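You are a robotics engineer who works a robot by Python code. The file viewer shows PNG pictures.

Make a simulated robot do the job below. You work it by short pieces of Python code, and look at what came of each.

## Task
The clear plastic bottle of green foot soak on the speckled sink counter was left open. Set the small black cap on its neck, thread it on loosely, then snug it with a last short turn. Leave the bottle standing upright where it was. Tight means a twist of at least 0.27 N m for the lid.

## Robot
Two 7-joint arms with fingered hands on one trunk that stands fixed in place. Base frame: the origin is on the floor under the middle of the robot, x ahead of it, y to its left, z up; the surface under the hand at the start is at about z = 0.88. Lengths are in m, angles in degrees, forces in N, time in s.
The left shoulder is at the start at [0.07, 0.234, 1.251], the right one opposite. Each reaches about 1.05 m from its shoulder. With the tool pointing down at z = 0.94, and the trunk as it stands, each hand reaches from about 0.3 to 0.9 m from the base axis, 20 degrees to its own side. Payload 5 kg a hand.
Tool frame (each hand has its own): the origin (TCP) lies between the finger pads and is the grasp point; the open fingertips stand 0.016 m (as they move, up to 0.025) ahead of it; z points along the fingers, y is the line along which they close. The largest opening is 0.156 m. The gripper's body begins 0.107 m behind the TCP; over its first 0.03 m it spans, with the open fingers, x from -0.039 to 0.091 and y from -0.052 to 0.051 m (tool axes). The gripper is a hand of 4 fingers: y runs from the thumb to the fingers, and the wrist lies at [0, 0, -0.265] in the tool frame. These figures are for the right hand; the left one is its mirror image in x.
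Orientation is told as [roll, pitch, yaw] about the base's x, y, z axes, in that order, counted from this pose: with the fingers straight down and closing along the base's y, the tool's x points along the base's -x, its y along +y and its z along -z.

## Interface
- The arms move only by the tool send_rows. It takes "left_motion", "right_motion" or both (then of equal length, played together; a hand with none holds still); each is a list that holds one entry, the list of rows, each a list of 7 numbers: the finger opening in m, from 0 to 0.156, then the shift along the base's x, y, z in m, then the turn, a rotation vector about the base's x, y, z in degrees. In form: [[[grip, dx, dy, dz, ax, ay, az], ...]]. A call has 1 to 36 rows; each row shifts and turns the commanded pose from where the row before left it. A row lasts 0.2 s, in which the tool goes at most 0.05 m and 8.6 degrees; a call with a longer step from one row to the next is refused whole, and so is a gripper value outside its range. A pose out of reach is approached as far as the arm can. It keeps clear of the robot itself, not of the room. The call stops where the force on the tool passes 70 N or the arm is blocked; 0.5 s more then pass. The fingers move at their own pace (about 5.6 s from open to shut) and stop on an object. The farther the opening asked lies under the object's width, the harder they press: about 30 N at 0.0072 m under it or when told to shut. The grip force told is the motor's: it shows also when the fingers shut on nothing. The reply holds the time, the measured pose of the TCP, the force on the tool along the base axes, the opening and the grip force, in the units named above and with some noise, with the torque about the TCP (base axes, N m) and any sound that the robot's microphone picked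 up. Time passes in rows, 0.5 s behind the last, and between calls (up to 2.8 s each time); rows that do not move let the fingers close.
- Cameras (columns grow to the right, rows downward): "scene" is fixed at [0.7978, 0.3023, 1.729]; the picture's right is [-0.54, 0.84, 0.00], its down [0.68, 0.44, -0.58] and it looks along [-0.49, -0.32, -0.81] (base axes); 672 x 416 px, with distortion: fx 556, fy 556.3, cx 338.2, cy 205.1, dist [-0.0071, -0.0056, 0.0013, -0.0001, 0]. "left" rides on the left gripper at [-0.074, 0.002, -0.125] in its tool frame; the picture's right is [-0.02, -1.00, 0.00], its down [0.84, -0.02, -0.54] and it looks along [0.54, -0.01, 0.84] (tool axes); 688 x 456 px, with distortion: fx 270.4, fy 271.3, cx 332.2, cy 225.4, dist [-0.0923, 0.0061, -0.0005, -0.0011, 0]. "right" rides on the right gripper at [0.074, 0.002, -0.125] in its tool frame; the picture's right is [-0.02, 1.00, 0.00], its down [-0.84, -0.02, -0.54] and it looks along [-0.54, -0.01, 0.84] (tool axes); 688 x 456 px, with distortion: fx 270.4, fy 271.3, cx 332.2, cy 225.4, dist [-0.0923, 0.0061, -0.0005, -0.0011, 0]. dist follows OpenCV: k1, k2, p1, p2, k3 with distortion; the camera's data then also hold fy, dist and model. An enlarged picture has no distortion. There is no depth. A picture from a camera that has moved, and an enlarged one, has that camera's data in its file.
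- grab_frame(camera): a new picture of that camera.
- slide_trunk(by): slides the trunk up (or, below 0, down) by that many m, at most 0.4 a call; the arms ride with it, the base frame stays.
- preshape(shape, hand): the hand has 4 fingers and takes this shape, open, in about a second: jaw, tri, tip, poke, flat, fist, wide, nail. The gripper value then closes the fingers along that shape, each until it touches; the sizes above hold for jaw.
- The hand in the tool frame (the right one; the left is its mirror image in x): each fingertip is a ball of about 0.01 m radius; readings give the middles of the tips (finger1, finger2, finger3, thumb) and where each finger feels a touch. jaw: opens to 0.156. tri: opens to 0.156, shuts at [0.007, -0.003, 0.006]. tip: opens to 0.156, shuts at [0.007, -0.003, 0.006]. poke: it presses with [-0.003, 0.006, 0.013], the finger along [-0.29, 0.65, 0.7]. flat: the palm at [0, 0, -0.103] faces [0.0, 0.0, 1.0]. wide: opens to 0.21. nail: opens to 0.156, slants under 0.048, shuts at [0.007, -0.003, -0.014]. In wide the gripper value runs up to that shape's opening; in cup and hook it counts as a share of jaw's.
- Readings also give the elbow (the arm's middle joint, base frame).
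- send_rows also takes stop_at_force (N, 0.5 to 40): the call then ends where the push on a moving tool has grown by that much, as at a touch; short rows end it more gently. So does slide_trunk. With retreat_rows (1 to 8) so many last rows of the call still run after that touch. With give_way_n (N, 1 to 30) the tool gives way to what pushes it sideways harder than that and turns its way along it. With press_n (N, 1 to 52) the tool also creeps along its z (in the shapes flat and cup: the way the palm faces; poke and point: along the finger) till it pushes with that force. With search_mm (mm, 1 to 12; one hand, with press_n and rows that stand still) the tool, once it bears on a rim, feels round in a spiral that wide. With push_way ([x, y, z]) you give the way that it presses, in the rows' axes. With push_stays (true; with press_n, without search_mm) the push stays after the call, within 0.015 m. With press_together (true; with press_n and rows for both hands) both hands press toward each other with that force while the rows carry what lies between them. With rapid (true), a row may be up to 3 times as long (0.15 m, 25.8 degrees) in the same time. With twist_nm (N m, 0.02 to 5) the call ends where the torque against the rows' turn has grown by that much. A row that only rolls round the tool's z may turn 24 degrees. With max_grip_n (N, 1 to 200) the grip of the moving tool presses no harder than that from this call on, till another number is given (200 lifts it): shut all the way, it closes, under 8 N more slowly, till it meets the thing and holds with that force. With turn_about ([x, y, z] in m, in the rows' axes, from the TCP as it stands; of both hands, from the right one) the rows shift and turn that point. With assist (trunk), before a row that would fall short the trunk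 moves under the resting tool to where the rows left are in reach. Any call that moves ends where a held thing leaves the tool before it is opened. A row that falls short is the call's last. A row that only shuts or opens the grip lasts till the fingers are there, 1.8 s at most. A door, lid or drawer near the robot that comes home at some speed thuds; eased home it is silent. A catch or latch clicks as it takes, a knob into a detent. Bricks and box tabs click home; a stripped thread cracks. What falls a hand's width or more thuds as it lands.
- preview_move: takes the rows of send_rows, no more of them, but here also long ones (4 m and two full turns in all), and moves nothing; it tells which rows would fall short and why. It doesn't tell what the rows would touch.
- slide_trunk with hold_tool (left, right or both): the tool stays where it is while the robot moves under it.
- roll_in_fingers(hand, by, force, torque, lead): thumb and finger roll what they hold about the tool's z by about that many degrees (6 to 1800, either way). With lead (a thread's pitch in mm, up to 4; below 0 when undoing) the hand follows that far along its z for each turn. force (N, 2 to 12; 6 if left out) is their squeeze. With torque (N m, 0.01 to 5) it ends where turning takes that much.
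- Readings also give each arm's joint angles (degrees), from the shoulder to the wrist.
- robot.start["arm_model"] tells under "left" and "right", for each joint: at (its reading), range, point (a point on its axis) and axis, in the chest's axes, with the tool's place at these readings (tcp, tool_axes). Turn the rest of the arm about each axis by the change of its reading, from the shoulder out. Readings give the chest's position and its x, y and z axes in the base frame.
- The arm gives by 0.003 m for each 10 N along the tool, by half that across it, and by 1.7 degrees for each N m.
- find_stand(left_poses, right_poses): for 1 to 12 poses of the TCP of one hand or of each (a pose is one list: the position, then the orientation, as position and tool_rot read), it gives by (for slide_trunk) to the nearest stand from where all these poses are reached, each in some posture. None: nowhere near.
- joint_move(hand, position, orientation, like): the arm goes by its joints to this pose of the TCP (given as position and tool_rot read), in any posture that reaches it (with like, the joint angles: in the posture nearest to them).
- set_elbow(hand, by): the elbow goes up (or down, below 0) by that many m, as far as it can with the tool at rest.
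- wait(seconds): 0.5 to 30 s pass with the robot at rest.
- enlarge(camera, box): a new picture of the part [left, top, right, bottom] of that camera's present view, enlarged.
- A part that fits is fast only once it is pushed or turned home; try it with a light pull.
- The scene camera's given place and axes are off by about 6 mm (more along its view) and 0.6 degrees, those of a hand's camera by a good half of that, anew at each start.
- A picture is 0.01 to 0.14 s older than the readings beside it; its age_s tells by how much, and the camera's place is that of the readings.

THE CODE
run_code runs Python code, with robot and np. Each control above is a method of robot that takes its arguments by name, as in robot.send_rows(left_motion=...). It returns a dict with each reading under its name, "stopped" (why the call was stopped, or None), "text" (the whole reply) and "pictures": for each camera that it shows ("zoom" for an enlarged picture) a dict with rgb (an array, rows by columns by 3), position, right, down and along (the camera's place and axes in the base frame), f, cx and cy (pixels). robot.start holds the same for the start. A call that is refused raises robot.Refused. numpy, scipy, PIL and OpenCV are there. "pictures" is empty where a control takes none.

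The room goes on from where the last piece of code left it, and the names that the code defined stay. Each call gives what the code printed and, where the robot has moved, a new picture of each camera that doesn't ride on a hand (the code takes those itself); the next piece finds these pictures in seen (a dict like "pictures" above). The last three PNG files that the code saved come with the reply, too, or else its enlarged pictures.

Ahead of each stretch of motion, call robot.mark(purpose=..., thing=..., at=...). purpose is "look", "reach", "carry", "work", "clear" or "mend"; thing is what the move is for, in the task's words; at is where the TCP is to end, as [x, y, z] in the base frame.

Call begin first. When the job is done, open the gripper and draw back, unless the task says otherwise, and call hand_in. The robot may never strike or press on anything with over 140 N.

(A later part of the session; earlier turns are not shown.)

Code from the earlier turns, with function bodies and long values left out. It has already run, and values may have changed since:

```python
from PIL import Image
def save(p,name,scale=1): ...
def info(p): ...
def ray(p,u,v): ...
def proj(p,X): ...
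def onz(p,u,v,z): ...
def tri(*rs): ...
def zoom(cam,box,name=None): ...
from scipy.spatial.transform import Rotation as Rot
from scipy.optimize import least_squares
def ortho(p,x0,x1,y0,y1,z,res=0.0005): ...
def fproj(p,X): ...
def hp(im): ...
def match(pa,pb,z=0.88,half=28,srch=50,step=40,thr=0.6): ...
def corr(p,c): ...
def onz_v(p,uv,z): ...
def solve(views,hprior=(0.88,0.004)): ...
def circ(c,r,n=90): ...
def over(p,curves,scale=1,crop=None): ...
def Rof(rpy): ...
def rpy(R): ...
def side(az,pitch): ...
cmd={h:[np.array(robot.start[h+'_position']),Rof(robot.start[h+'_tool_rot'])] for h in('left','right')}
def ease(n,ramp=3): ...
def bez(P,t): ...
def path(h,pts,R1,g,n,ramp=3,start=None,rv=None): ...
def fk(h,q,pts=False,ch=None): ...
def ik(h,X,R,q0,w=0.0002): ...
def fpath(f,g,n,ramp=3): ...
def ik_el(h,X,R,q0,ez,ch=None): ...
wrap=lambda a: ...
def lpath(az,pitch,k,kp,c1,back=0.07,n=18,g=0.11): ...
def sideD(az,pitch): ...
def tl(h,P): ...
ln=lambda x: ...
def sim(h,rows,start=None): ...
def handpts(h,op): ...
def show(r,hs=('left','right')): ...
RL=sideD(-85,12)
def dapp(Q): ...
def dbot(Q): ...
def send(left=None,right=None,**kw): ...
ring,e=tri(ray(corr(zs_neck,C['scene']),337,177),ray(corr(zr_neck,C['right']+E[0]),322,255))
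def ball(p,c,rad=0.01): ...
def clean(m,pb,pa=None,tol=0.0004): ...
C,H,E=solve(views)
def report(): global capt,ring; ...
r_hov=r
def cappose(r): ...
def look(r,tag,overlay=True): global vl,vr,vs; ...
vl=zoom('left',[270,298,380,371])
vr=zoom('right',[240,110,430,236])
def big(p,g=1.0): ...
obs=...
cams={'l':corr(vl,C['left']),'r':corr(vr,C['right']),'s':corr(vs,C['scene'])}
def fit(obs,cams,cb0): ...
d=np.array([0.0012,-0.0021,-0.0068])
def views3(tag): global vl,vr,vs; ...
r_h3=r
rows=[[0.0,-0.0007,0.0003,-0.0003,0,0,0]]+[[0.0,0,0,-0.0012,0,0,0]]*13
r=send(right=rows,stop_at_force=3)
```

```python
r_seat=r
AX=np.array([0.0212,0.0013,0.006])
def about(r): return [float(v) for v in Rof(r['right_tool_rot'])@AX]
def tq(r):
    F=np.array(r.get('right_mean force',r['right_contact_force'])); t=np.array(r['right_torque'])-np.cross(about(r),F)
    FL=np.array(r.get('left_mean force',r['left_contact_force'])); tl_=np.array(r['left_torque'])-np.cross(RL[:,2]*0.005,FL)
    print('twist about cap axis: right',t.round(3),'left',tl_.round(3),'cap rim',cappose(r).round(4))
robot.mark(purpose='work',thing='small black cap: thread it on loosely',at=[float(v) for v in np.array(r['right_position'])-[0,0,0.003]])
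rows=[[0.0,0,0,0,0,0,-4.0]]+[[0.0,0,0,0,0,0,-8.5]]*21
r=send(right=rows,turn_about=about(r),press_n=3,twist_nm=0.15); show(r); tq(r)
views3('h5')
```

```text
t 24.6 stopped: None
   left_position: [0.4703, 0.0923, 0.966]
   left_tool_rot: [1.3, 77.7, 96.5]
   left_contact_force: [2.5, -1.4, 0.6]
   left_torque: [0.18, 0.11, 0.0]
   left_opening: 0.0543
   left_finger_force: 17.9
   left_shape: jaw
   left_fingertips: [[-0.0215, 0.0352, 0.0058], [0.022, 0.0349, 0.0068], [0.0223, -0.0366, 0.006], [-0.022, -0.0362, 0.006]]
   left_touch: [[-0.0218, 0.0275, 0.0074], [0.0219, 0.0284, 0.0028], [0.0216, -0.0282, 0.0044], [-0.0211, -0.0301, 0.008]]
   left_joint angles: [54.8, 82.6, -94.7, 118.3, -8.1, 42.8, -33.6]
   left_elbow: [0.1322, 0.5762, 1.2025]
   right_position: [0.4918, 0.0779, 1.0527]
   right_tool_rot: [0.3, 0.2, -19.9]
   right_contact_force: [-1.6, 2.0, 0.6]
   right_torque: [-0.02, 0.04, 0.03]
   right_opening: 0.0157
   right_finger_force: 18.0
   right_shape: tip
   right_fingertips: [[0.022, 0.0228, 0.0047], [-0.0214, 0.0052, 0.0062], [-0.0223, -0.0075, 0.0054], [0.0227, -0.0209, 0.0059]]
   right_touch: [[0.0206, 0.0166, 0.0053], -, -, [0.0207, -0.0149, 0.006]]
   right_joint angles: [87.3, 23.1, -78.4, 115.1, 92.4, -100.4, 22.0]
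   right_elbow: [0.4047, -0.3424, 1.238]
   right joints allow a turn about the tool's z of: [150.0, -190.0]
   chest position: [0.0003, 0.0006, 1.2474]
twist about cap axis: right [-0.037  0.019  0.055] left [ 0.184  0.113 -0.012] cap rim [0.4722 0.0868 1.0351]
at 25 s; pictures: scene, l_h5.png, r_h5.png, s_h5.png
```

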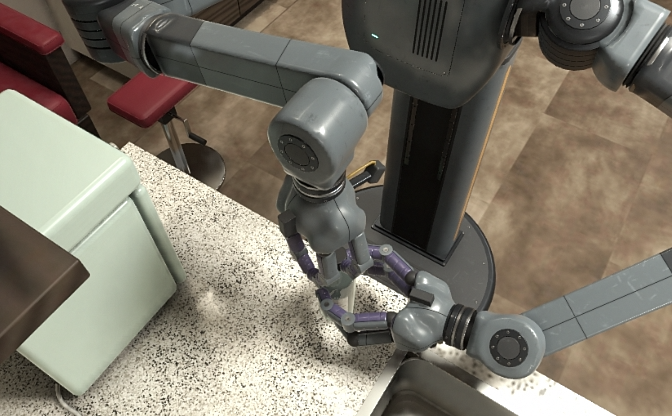

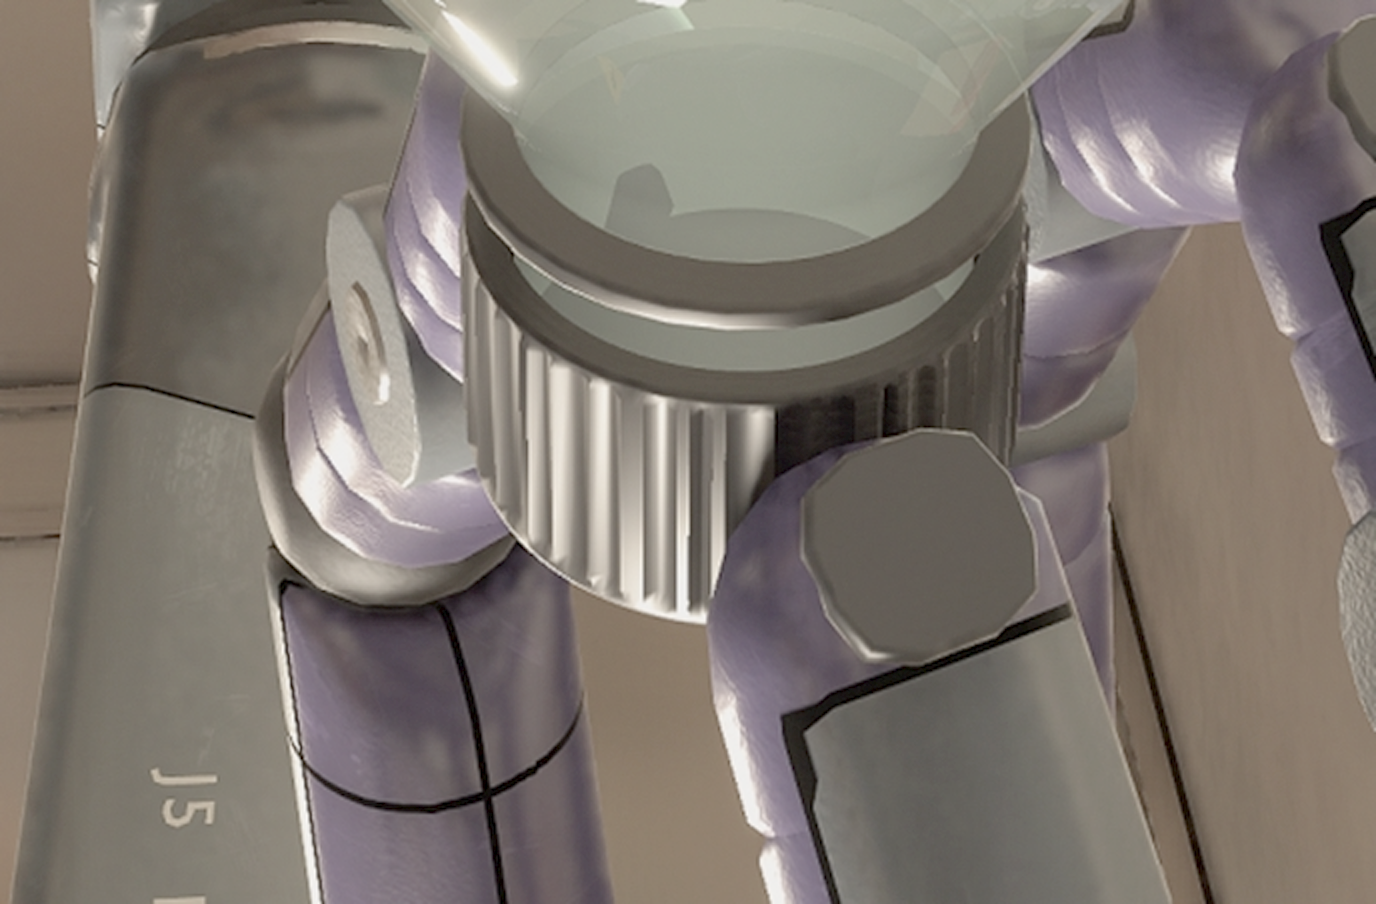

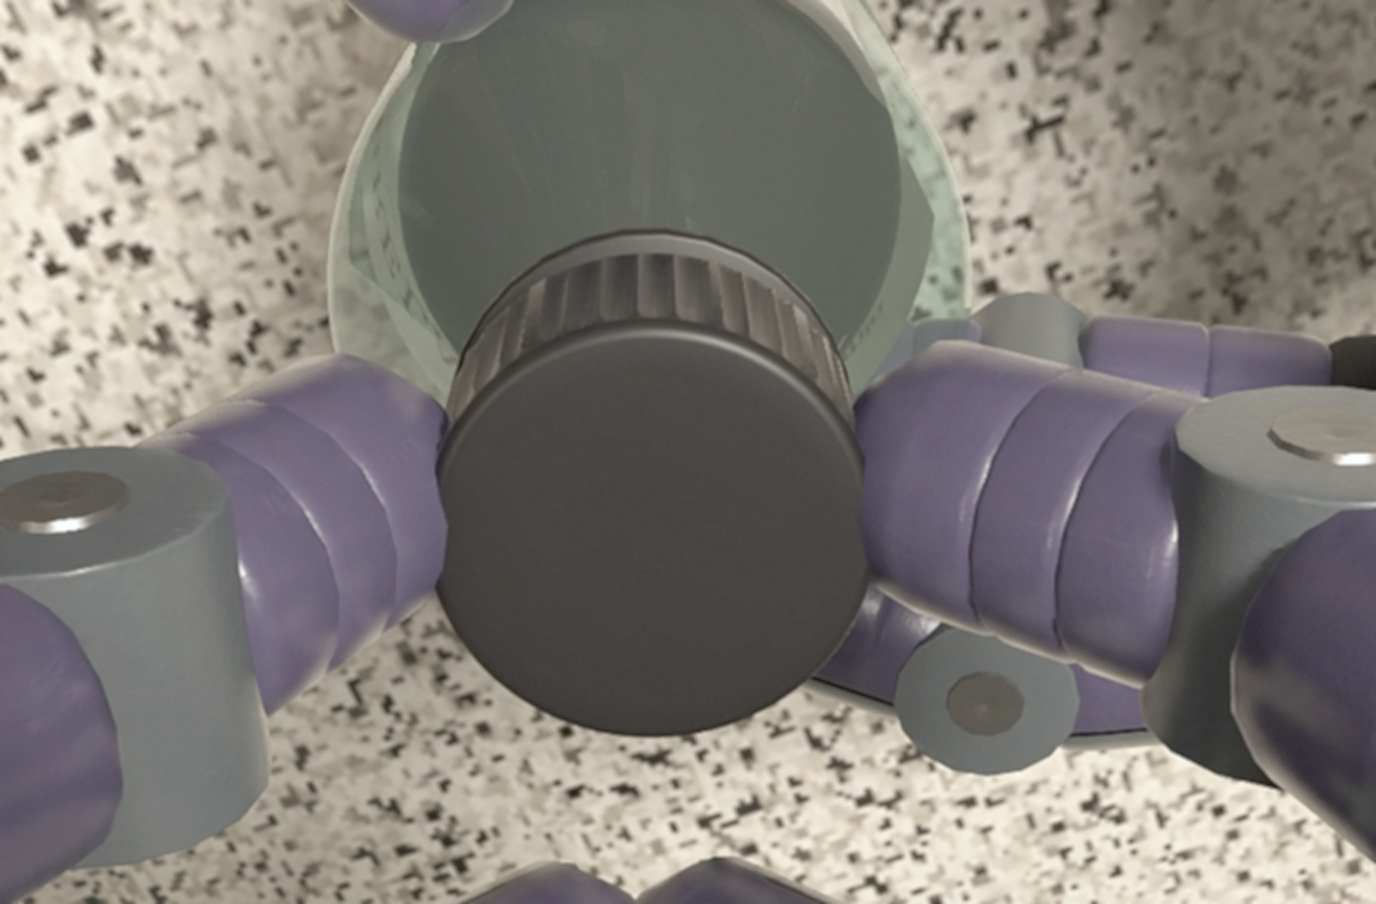

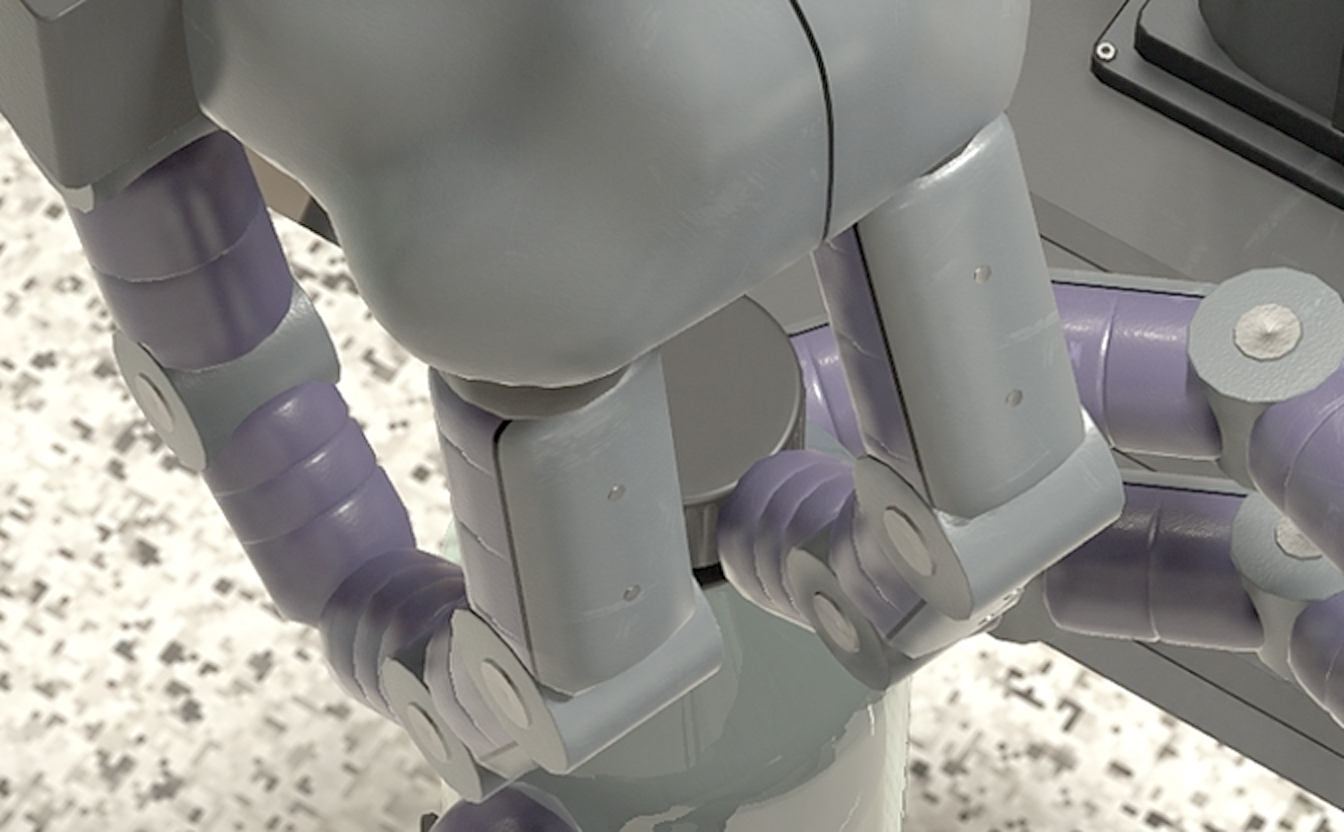

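```python
AX=np.array([0.0206,0.0011,0.006])
rows=[[0.0,-0.0004,0.0003,0,0,0,-4.0]]+[[0.0,-0.0004,0.0003,0,0,0,-8.0]]*2+[[0.0,0,0,0,0,0,-8.0]]*14+[[0.0,0,0,0,0,0,-4.0]]
r=send(right=rows,turn_about=about(r),press_n=3,twist_nm=0.13); show(r); tq(r)
views3('h6')
```

```text
t 27.5 stopped: stopped in row 12 (right hand): the torque grew by the amount asked; the commanded pose is now the measured one
   left_position: [0.4696, 0.0931, 0.9661]
   left_tool_rot: [0.3, 77.8, 94.9]
   left_contact_force: [-0.8, 0.6, 0.6]
   left_torque: [0.1, -0.04, -0.15]
   left_opening: 0.0543
   left_finger_force: 17.9
   left_shape: jaw
   left_fingertips: [[-0.0215, 0.0352, 0.0058], [0.0221, 0.0369, 0.0051], [0.0223, -0.0366, 0.006], [-0.022, -0.0362, 0.006]]
   left_touch: [[-0.0218, 0.0281, 0.0076], [0.0216, 0.0283, 0.003], [0.0222, -0.0294, 0.0033], [-0.0218, -0.0303, 0.0078]]
   left_joint angles: [55.0, 82.4, -94.6, 118.0, -8.6, 43.4, -33.4]
   left_elbow: [0.1333, 0.5774, 1.2002]
   right_position: [0.4664, 0.068, 1.0505]
   right_tool_rot: [-0.1, 0.5, -100.5]
   right_contact_force: [0.7, -0.3, 0.6]
   right_torque: [0.0, -0.06, 0.11]
   right_opening: 0.0157
   right_finger_force: 18.2
   right_shape: tip
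   right_fingertips: [[0.022, 0.0228, 0.0047], [-0.0214, 0.0052, 0.0062], [-0.0223, -0.0075, 0.0054], [0.0213, -0.0212, 0.0062]]
   right_touch: [[0.0229, 0.017, 0.0052], -, -, [0.0218, -0.0139, 0.0051]]
   right_joint angles: [86.2, 25.5, -77.4, 120.5, 92.6, -100.7, 105.3]
   right_elbow: [0.3992, -0.3572, 1.2311]
   right joints allow a turn about the tool's z of: [60.0, -270.0]
   chest position: [0.0003, 0.0008, 1.2474]
   stopped in row 12 (right hand): the torque grew by the amount asked; the commanded pose is now the measured one
twist about cap axis: right [-0.01  -0.053  0.126] left [ 0.102 -0.041 -0.146] cap rim [0.4719 0.0889 1.033 ]
at 27 s; pictures: scene, l_h6.png, r_h6.png, s_h6.png
```

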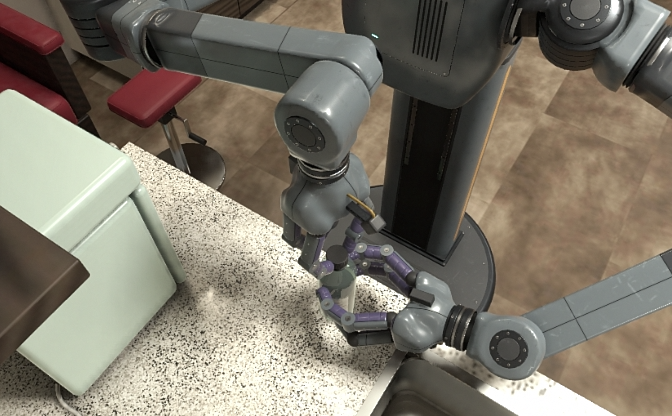

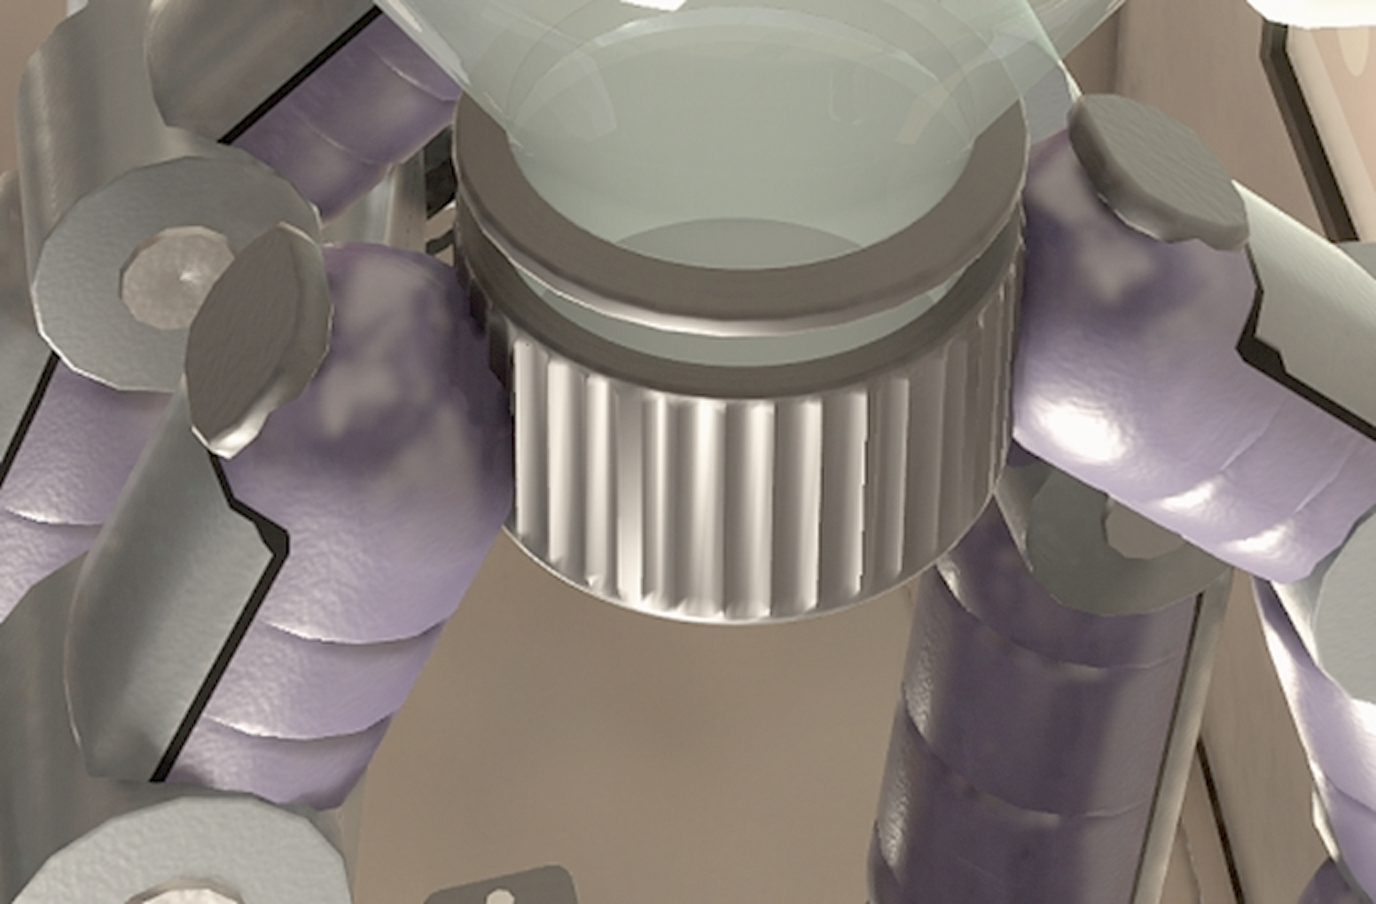

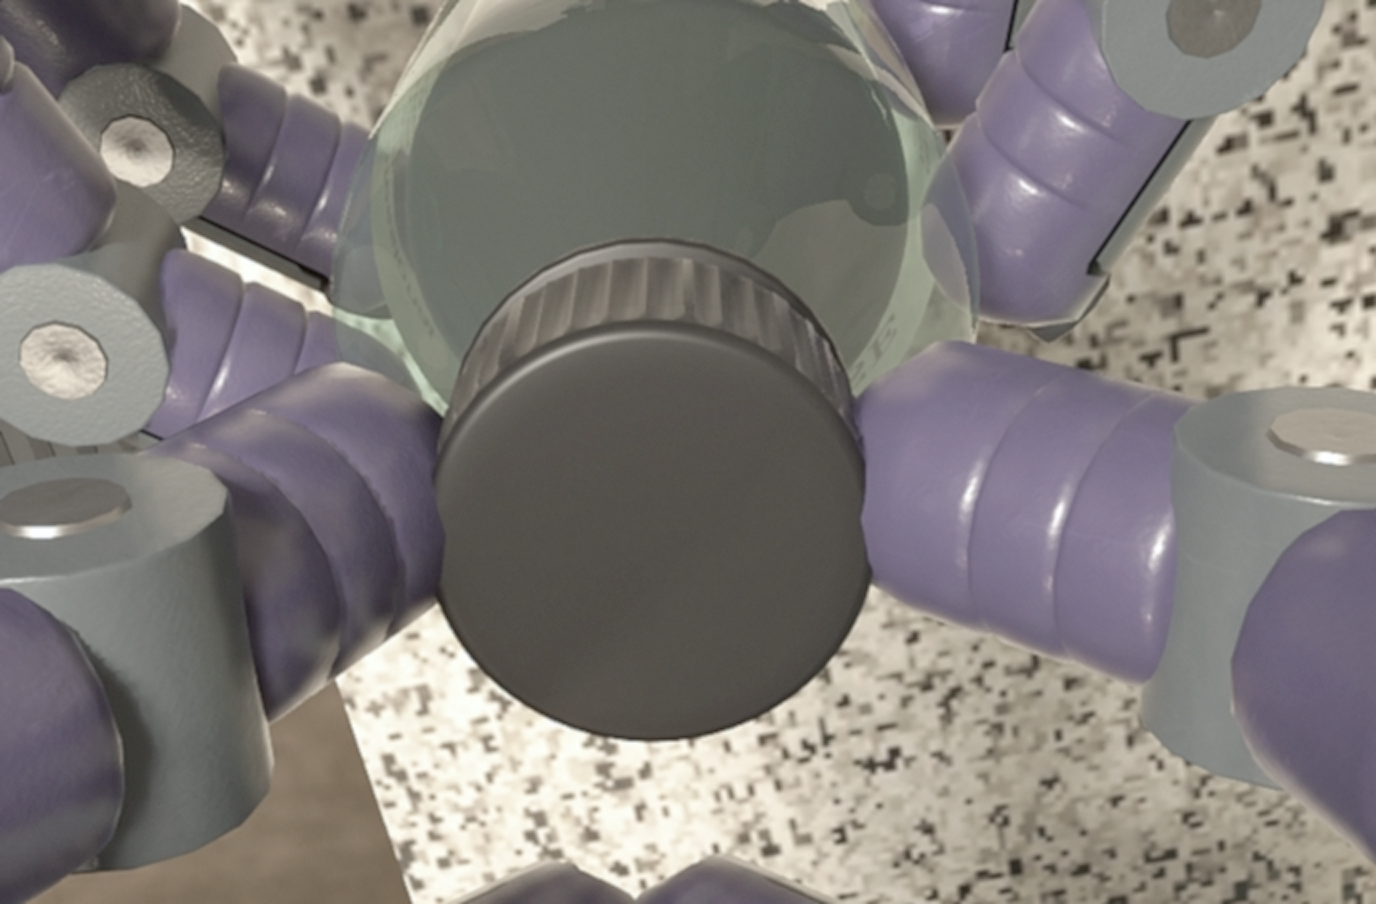

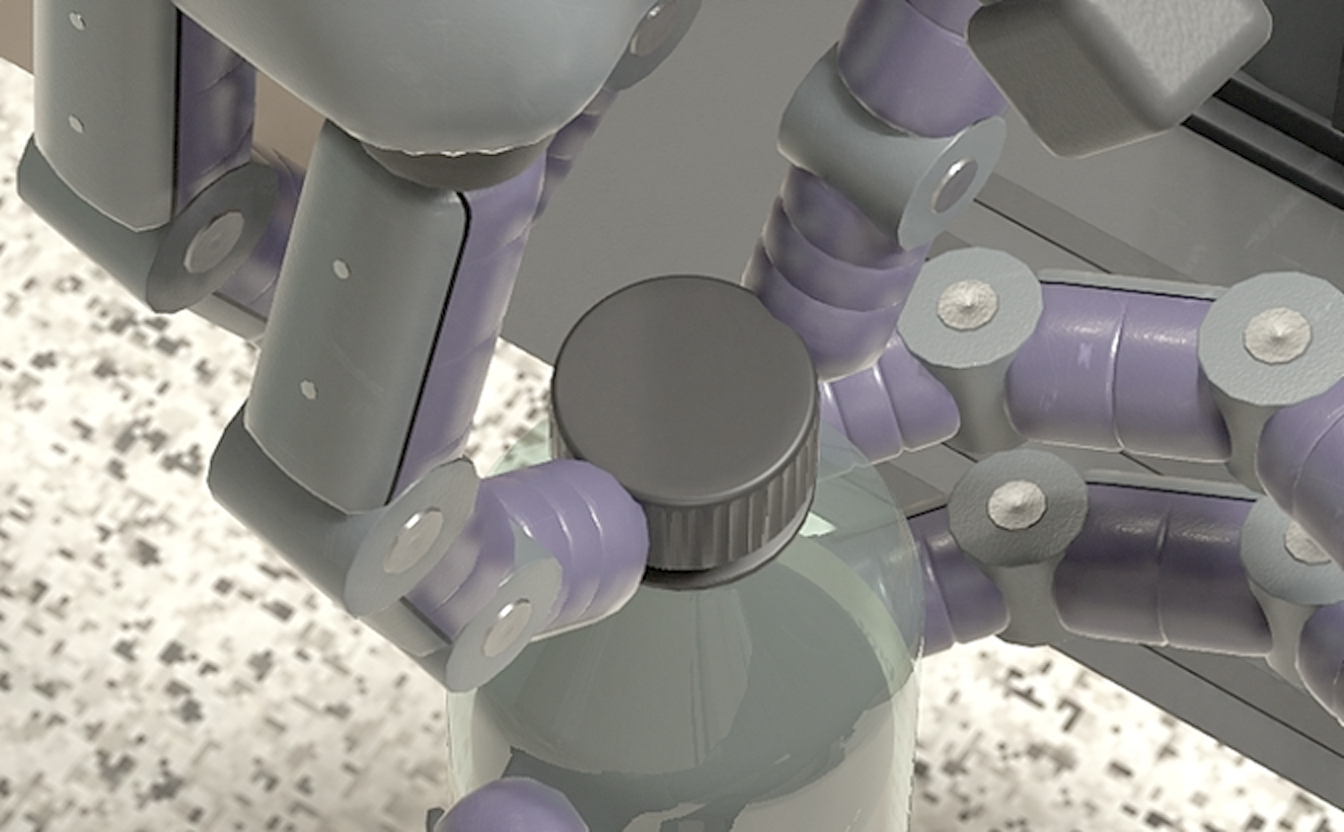

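```python
robot.mark(purpose='work',thing='small black cap: snug it with a last short turn',at=[float(v) for v in r['right_position']])
rows=[[0.0,0,0,-0.00002,0,0,-2.0]]*14
r=send(right=rows,turn_about=about(r),twist_nm=0.24,max_grip_n=28); show(r); tq(r)
views3('h7')
```

```text
t 29.1 stopped: stopped in row 5 (right hand): the torque grew by the amount asked; the commanded pose is now the measured one
   left_position: [0.4695, 0.0931, 0.9661]
   left_tool_rot: [1.2, 77.5, 95.0]
   left_contact_force: [0.9, -0.4, 1.6]
   left_torque: [0.17, 0.05, -0.28]
   left_opening: 0.0538
   left_finger_force: 18.1
   left_shape: jaw
   left_fingertips: [[-0.0218, 0.0332, 0.0063], [0.0223, 0.0347, 0.005], [0.0223, -0.0366, 0.006], [-0.022, -0.0362, 0.006]]
   left_touch: [[-0.0224, 0.028, 0.0074], [0.0222, 0.0287, 0.0027], [0.0224, -0.0293, 0.0039], [-0.0218, -0.031, 0.0076]]
   left_joint angles: [55.4, 82.1, -94.6, 117.4, -9.5, 44.2, -32.2]
   left_elbow: [0.1348, 0.5774, 1.2016]
   right_position: [0.4632, 0.0695, 1.0522]
   right_tool_rot: [-0.2, 0.5, -107.7]
   right_contact_force: [-0.7, 0.6, 0.5]
   right_torque: [0.03, 0.03, 0.32]
   right_opening: 0.0152
   right_finger_force: 28.3
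   right_shape: tip
   right_fingertips: [[0.022, 0.0228, 0.0047], [-0.0214, 0.0052, 0.0062], [-0.0219, -0.0069, 0.0064], [0.0207, -0.0205, 0.0055]]
   right_touch: [[0.0222, 0.0173, 0.0051], -, -, [0.0212, -0.0136, 0.0044]]
   right_joint angles: [86.0, 25.5, -77.3, 120.7, 92.6, -100.6, 112.7]
   right_elbow: [0.4006, -0.3551, 1.2335]
   right joints allow a turn about the tool's z of: [60.0, -280.0]
   chest position: [0.0004, 0.0008, 1.2474]
   stopped in row 5 (right hand): the torque grew by the amount asked; the commanded pose is now the measured one
twist about cap axis: right [0.017 0.03  0.302] left [ 0.178  0.052 -0.284] cap rim [0.4712 0.0896 1.0347]
at 29 s; pictures: scene, l_h7.png, r_h7.png, s_h7.png
```

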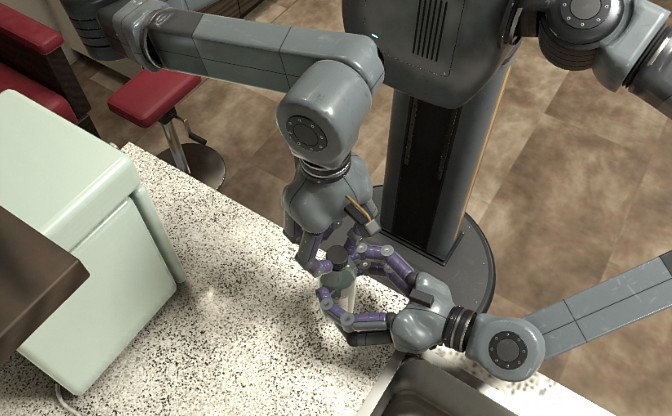

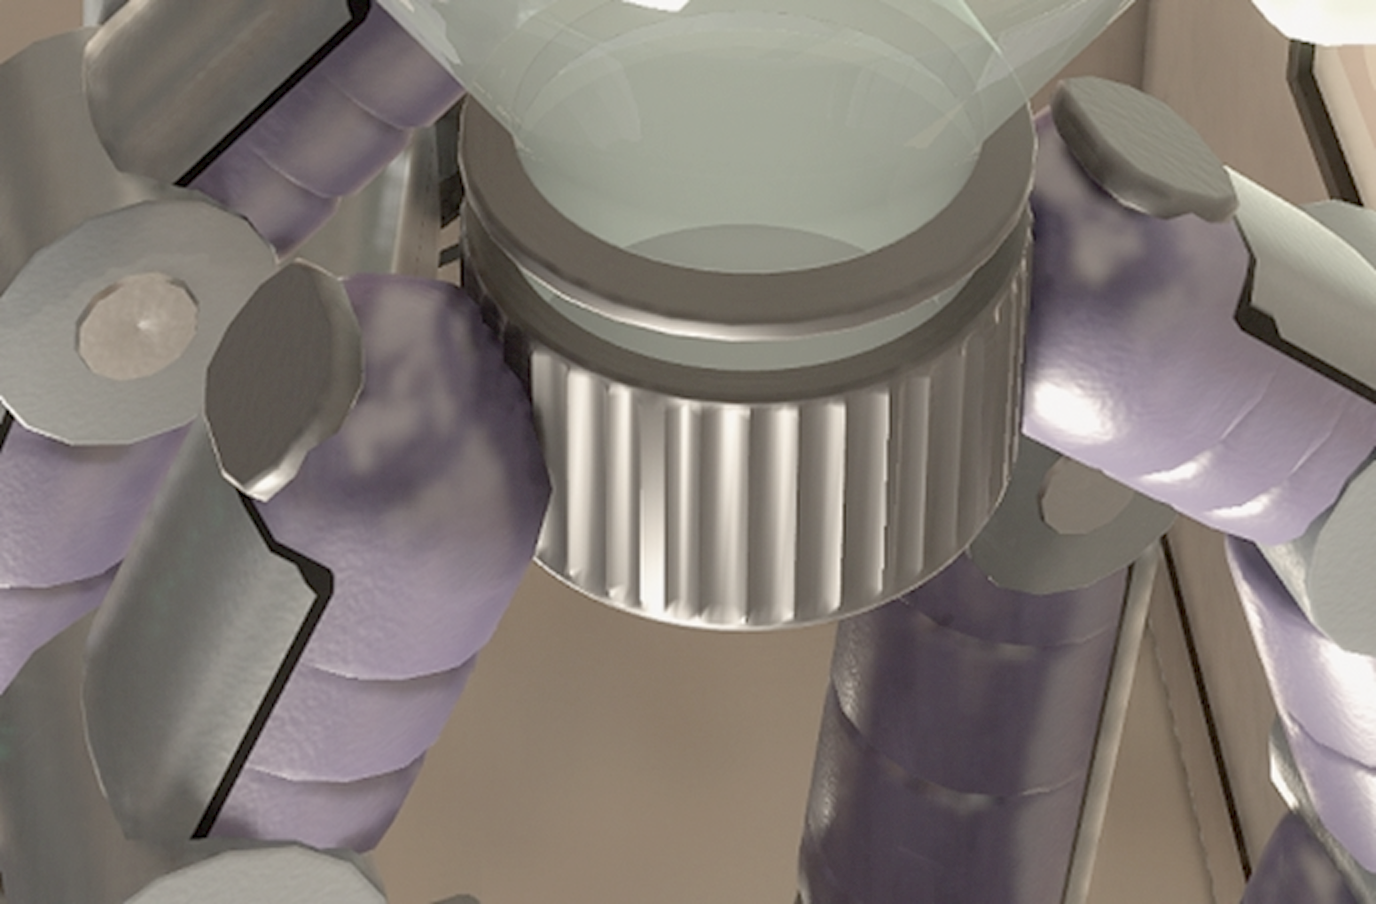

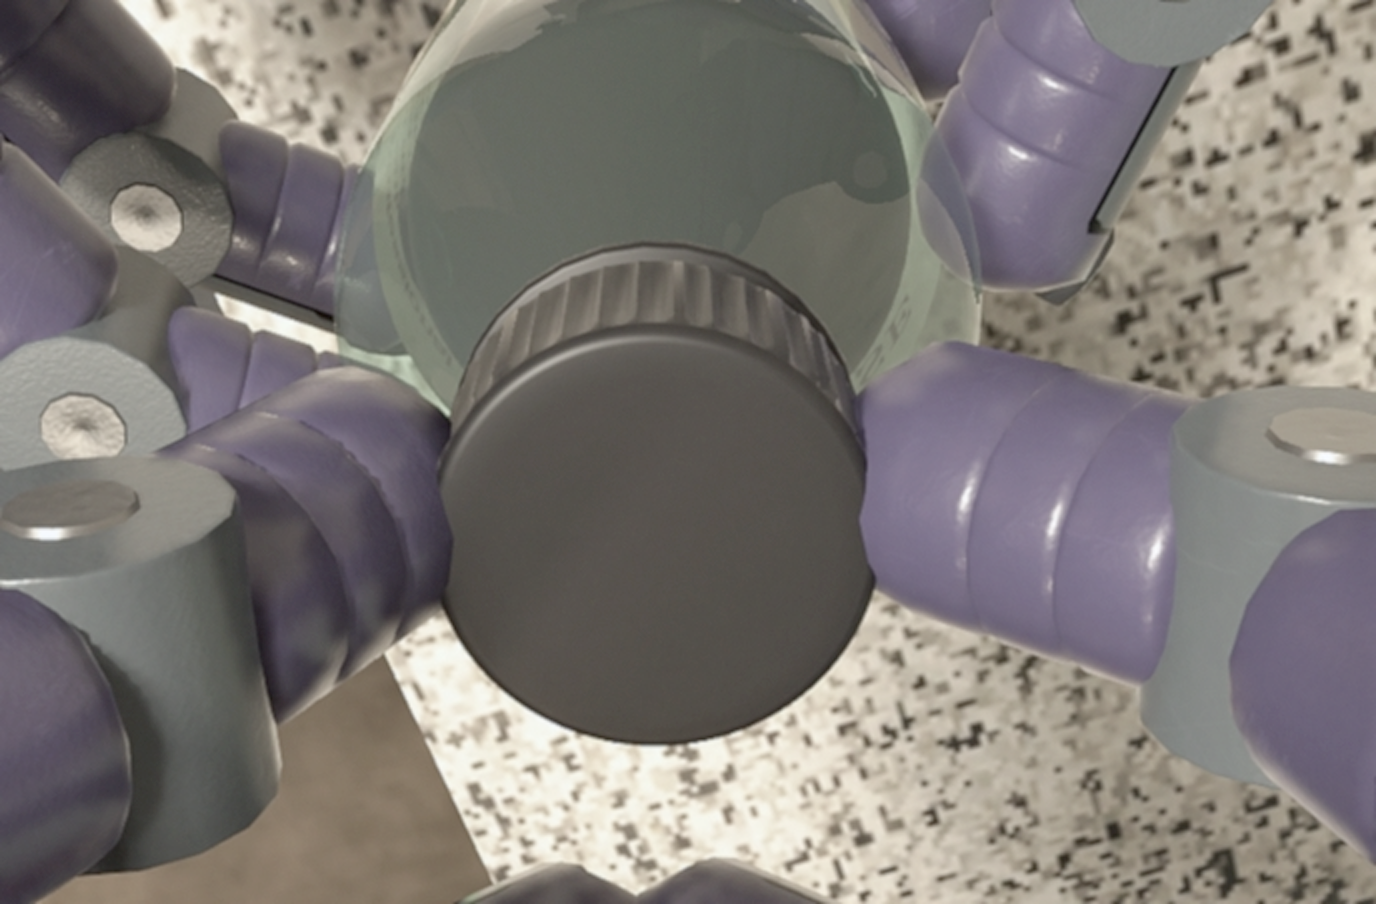

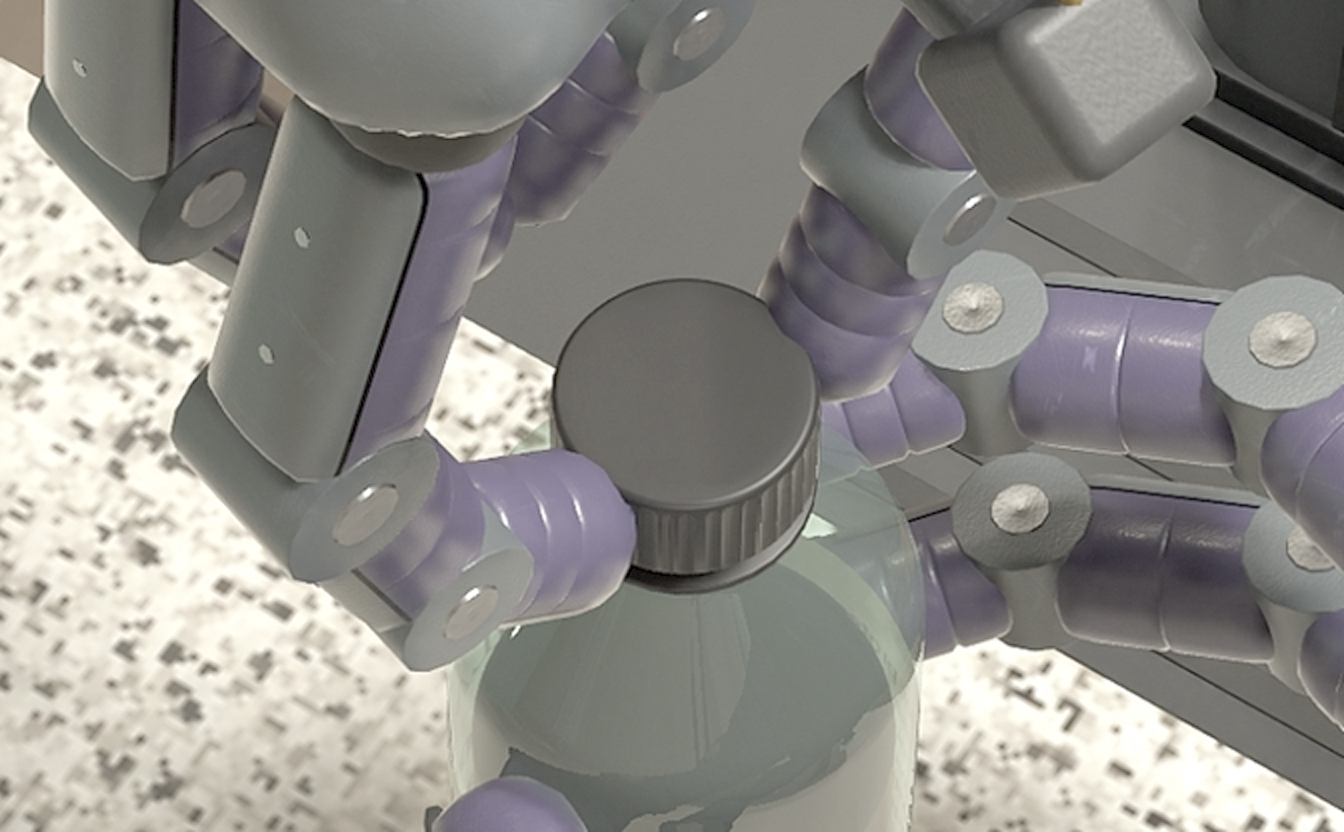

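```python
rows=[[0.0,0,0,0,0,0,-1.1]]*3
r=send(right=rows,turn_about=about(r),twist_nm=0.15); show(r); tq(r)
vl=zoom('left',[270,298,380,371]); Image.fromarray(big(vl,0.6)).save('l_h8.png')
```

```text
t 30.2 stopped: None
   left_position: [0.4693, 0.0933, 0.9662]
   left_tool_rot: [0.9, 77.5, 94.8]
   left_contact_force: [0.6, -0.2, 2.0]
   left_torque: [0.13, 0.04, -0.34]
   left_opening: 0.0538
   left_finger_force: 17.9
   left_shape: jaw
   left_fingertips: [[-0.0218, 0.0332, 0.0063], [0.0223, 0.0347, 0.005], [0.0223, -0.0366, 0.006], [-0.022, -0.0362, 0.006]]
   left_touch: [[-0.0222, 0.028, 0.0073], [0.0218, 0.0289, 0.0027], [0.0217, -0.0292, 0.0042], [-0.0225, -0.0306, 0.0083]]
   left_joint angles: [55.4, 82.0, -94.6, 117.3, -9.7, 44.4, -32.1]
   left_elbow: [0.1348, 0.5774, 1.2016]
   right_position: [0.4633, 0.0701, 1.0509]
   right_tool_rot: [-0.4, 0.4, -110.6]
   right_contact_force: [-0.4, 0.4, 0.1]
   right_torque: [0.02, 0.02, 0.38]
   right_opening: 0.0152
   right_finger_force: 27.9
   right_shape: tip
   right_fingertips: [[0.022, 0.0228, 0.0047], [-0.0214, 0.0052, 0.0062], [-0.0219, -0.0069, 0.0064], [0.0207, -0.0205, 0.0055]]
   right_touch: [[0.0218, 0.0169, 0.0045], -, -, [0.0212, -0.0145, 0.0048]]
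   right_joint angles: [86.0, 25.4, -77.3, 120.7, 92.7, -100.6, 115.9]
   right_elbow: [0.3987, -0.3538, 1.233]
   right joints allow a turn about the tool's z of: [50.0, -280.0]
   chest position: [0.0002, 0.0009, 1.2474]
twist about cap axis: right [0.016 0.018 0.369] left [ 0.14   0.041 -0.343] cap rim [0.4723 0.0897 1.0333]
at 30 s; pictures: scene, l_h8.png
```

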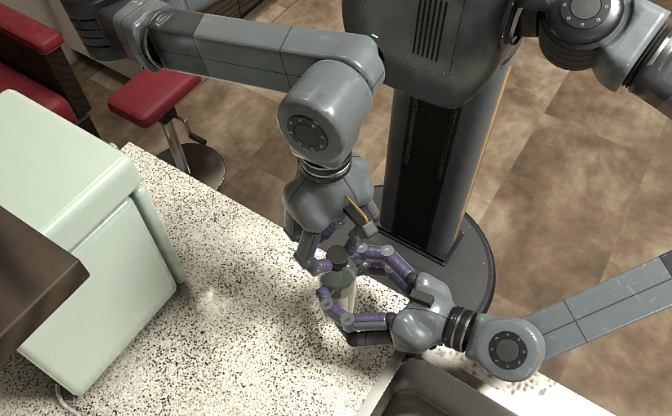

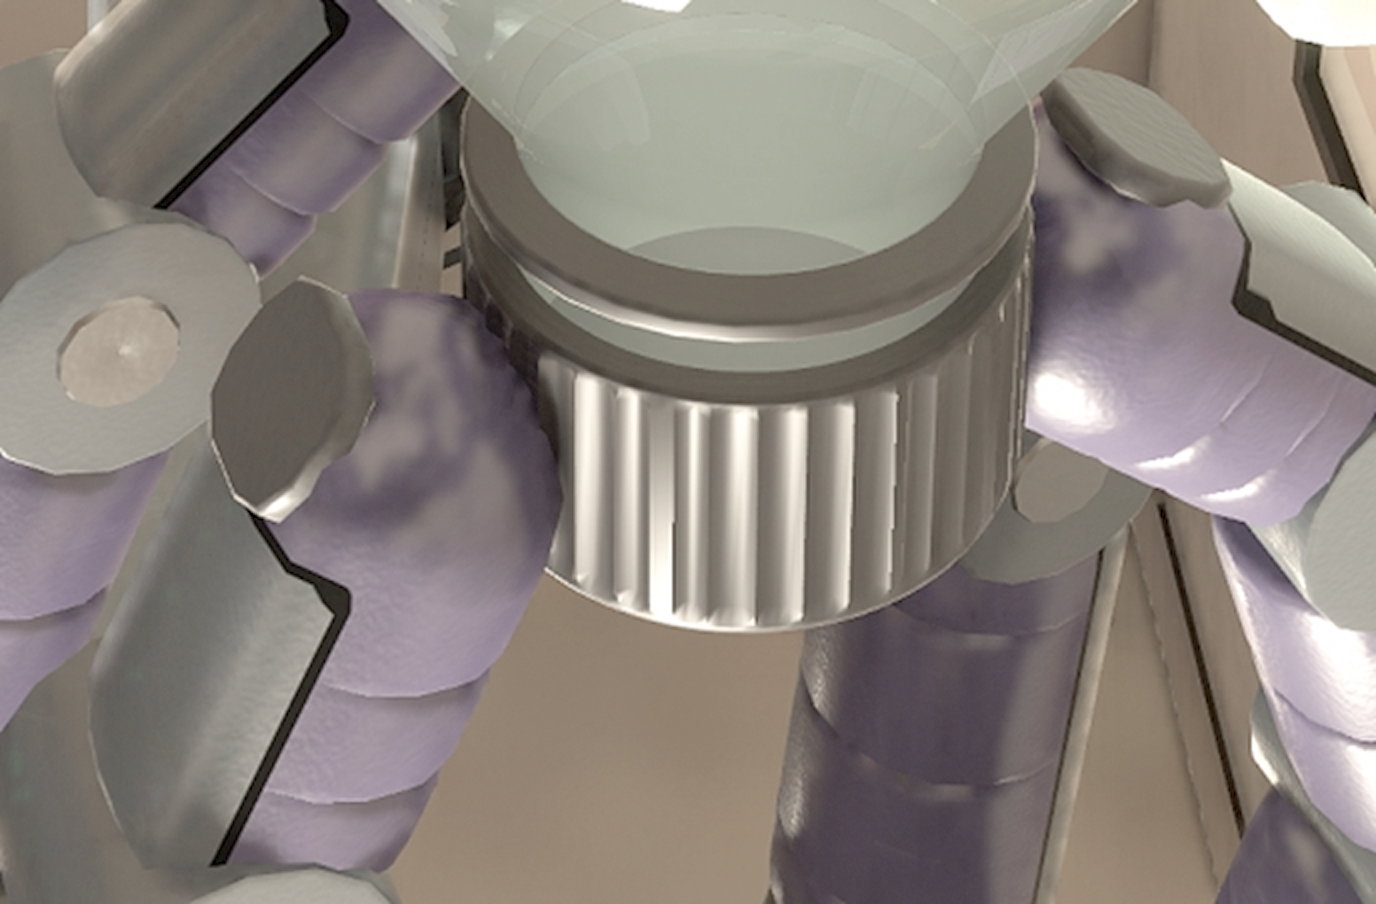

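```python
p0,R0=cmd['right']; endR=p0+[-0.02,-0.05,0.12]
robot.mark(purpose='clear',thing='small black cap',at=[float(v) for v in endR])
r=send(right=[[0.05,0,0,0,0,0,0]]); show(r)
if 'right_touch' not in r and r['right_fingertips'][0][1]-r['right_fingertips'][3][1]>0.058:
    r=send(right=path('right',[p0+[0,0,0.07],endR],Rot.from_rotvec([0,0,20],degrees=True).as_matrix()@R0,0.06,8)); show(r)
vl=zoom('left',[270,298,380,371]); Image.fromarray(big(vl,0.6)).save('l_h9.png')
```

```text
t 31.6 stopped: None
   left_position: [0.4695, 0.0935, 0.9662]
   left_tool_rot: [0.6, 77.5, 94.9]
   left_contact_force: [0.4, 0.4, 1.9]
   left_mean force: [0.53, 0.05, 1.46]
   left_torque: [0.1, -0.02, -0.03]
   left_opening: 0.0538
   left_finger_force: 17.8
   left_shape: jaw
   left_fingertips: [[-0.0218, 0.0332, 0.0063], [0.0223, 0.0347, 0.005], [0.0223, -0.0366, 0.006], [-0.022, -0.0362, 0.006]]
   left_touch: [[-0.0222, 0.0273, 0.0067], [0.0221, 0.029, 0.0026], [0.0221, -0.0287, 0.0038], [-0.0222, -0.0292, 0.0082]]
   left_joint angles: [55.2, 82.4, -94.6, 117.8, -9.2, 43.7, -32.7]
   left_elbow: [0.1356, 0.5773, 1.1989]
   right_position: [0.4639, 0.0682, 1.0507]
   right_tool_rot: [-0.4, 0.5, -111.1]
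   right_contact_force: [-0.7, -1.3, 0.0]
   right_mean force: [-0.54, 0.15, 0.36]
   right_torque: [0.04, -0.01, -0.01]
   right_opening: 0.0502
   right_finger_force: 0.0
   right_shape: tip
   right_fingertips: [[0.0217, 0.0348, 0.0053], [-0.0219, 0.035, 0.0071], [-0.0223, -0.0341, 0.0065], [0.0215, -0.0352, 0.0058]]
   right_joint angles: [86.0, 25.5, -77.3, 120.7, 92.6, -100.6, 116.3]
   right_elbow: [0.4007, -0.355, 1.2328]
   right joints allow a turn about the tool's z of: [50.0, -280.0]
   chest position: [0.0003, 0.0009, 1.2474]
t 33.6 stopped: None
   left_position: [0.4695, 0.0934, 0.9662]
   left_tool_rot: [0.6, 77.5, 94.9]
   left_contact_force: [-0.2, 0.1, 2.0]
   left_torque: [0.12, 0.0, 0.02]
   left_opening: 0.0538
   left_finger_force: 18.2
   left_shape: jaw
   left_fingertips: [[-0.0218, 0.0332, 0.0063], [0.0223, 0.0347, 0.005], [0.0223, -0.0366, 0.006], [-0.022, -0.0362, 0.006]]
   left_touch: [[-0.0222, 0.0284, 0.007], [0.0218, 0.0288, 0.0032], [0.0223, -0.0299, 0.004], [-0.0222, -0.0307, 0.0074]]
   left_joint angles: [55.3, 82.5, -94.6, 117.9, -9.2, 43.7, -32.6]
   left_elbow: [0.1347, 0.5771, 1.2005]
   right_position: [0.4449, 0.0193, 1.1706]
   right_tool_rot: [-0.3, 0.5, -90.9]
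   right_contact_force: [-0.6, -0.3, 0.1]
   right_torque: [-0.03, 0.01, -0.03]
   right_opening: 0.0602
   right_finger_force: 0.0
   right_shape: tip
   right_fingertips: [[0.022, 0.0404, 0.0051], [-0.0218, 0.0389, 0.0069], [-0.0216, -0.0386, 0.0062], [0.0216, -0.0389, 0.0058]]
   right_joint angles: [103.0, 32.6, -73.7, 121.9, 112.4, -102.8, 94.5]
   right_elbow: [0.3732, -0.398, 1.328]
   right joints allow a turn about the tool's z of: [80.0, -270.0]
   chest position: [0.0005, -0.0, 1.2475]
at 34 s; pictures: scene, l_h9.png
```

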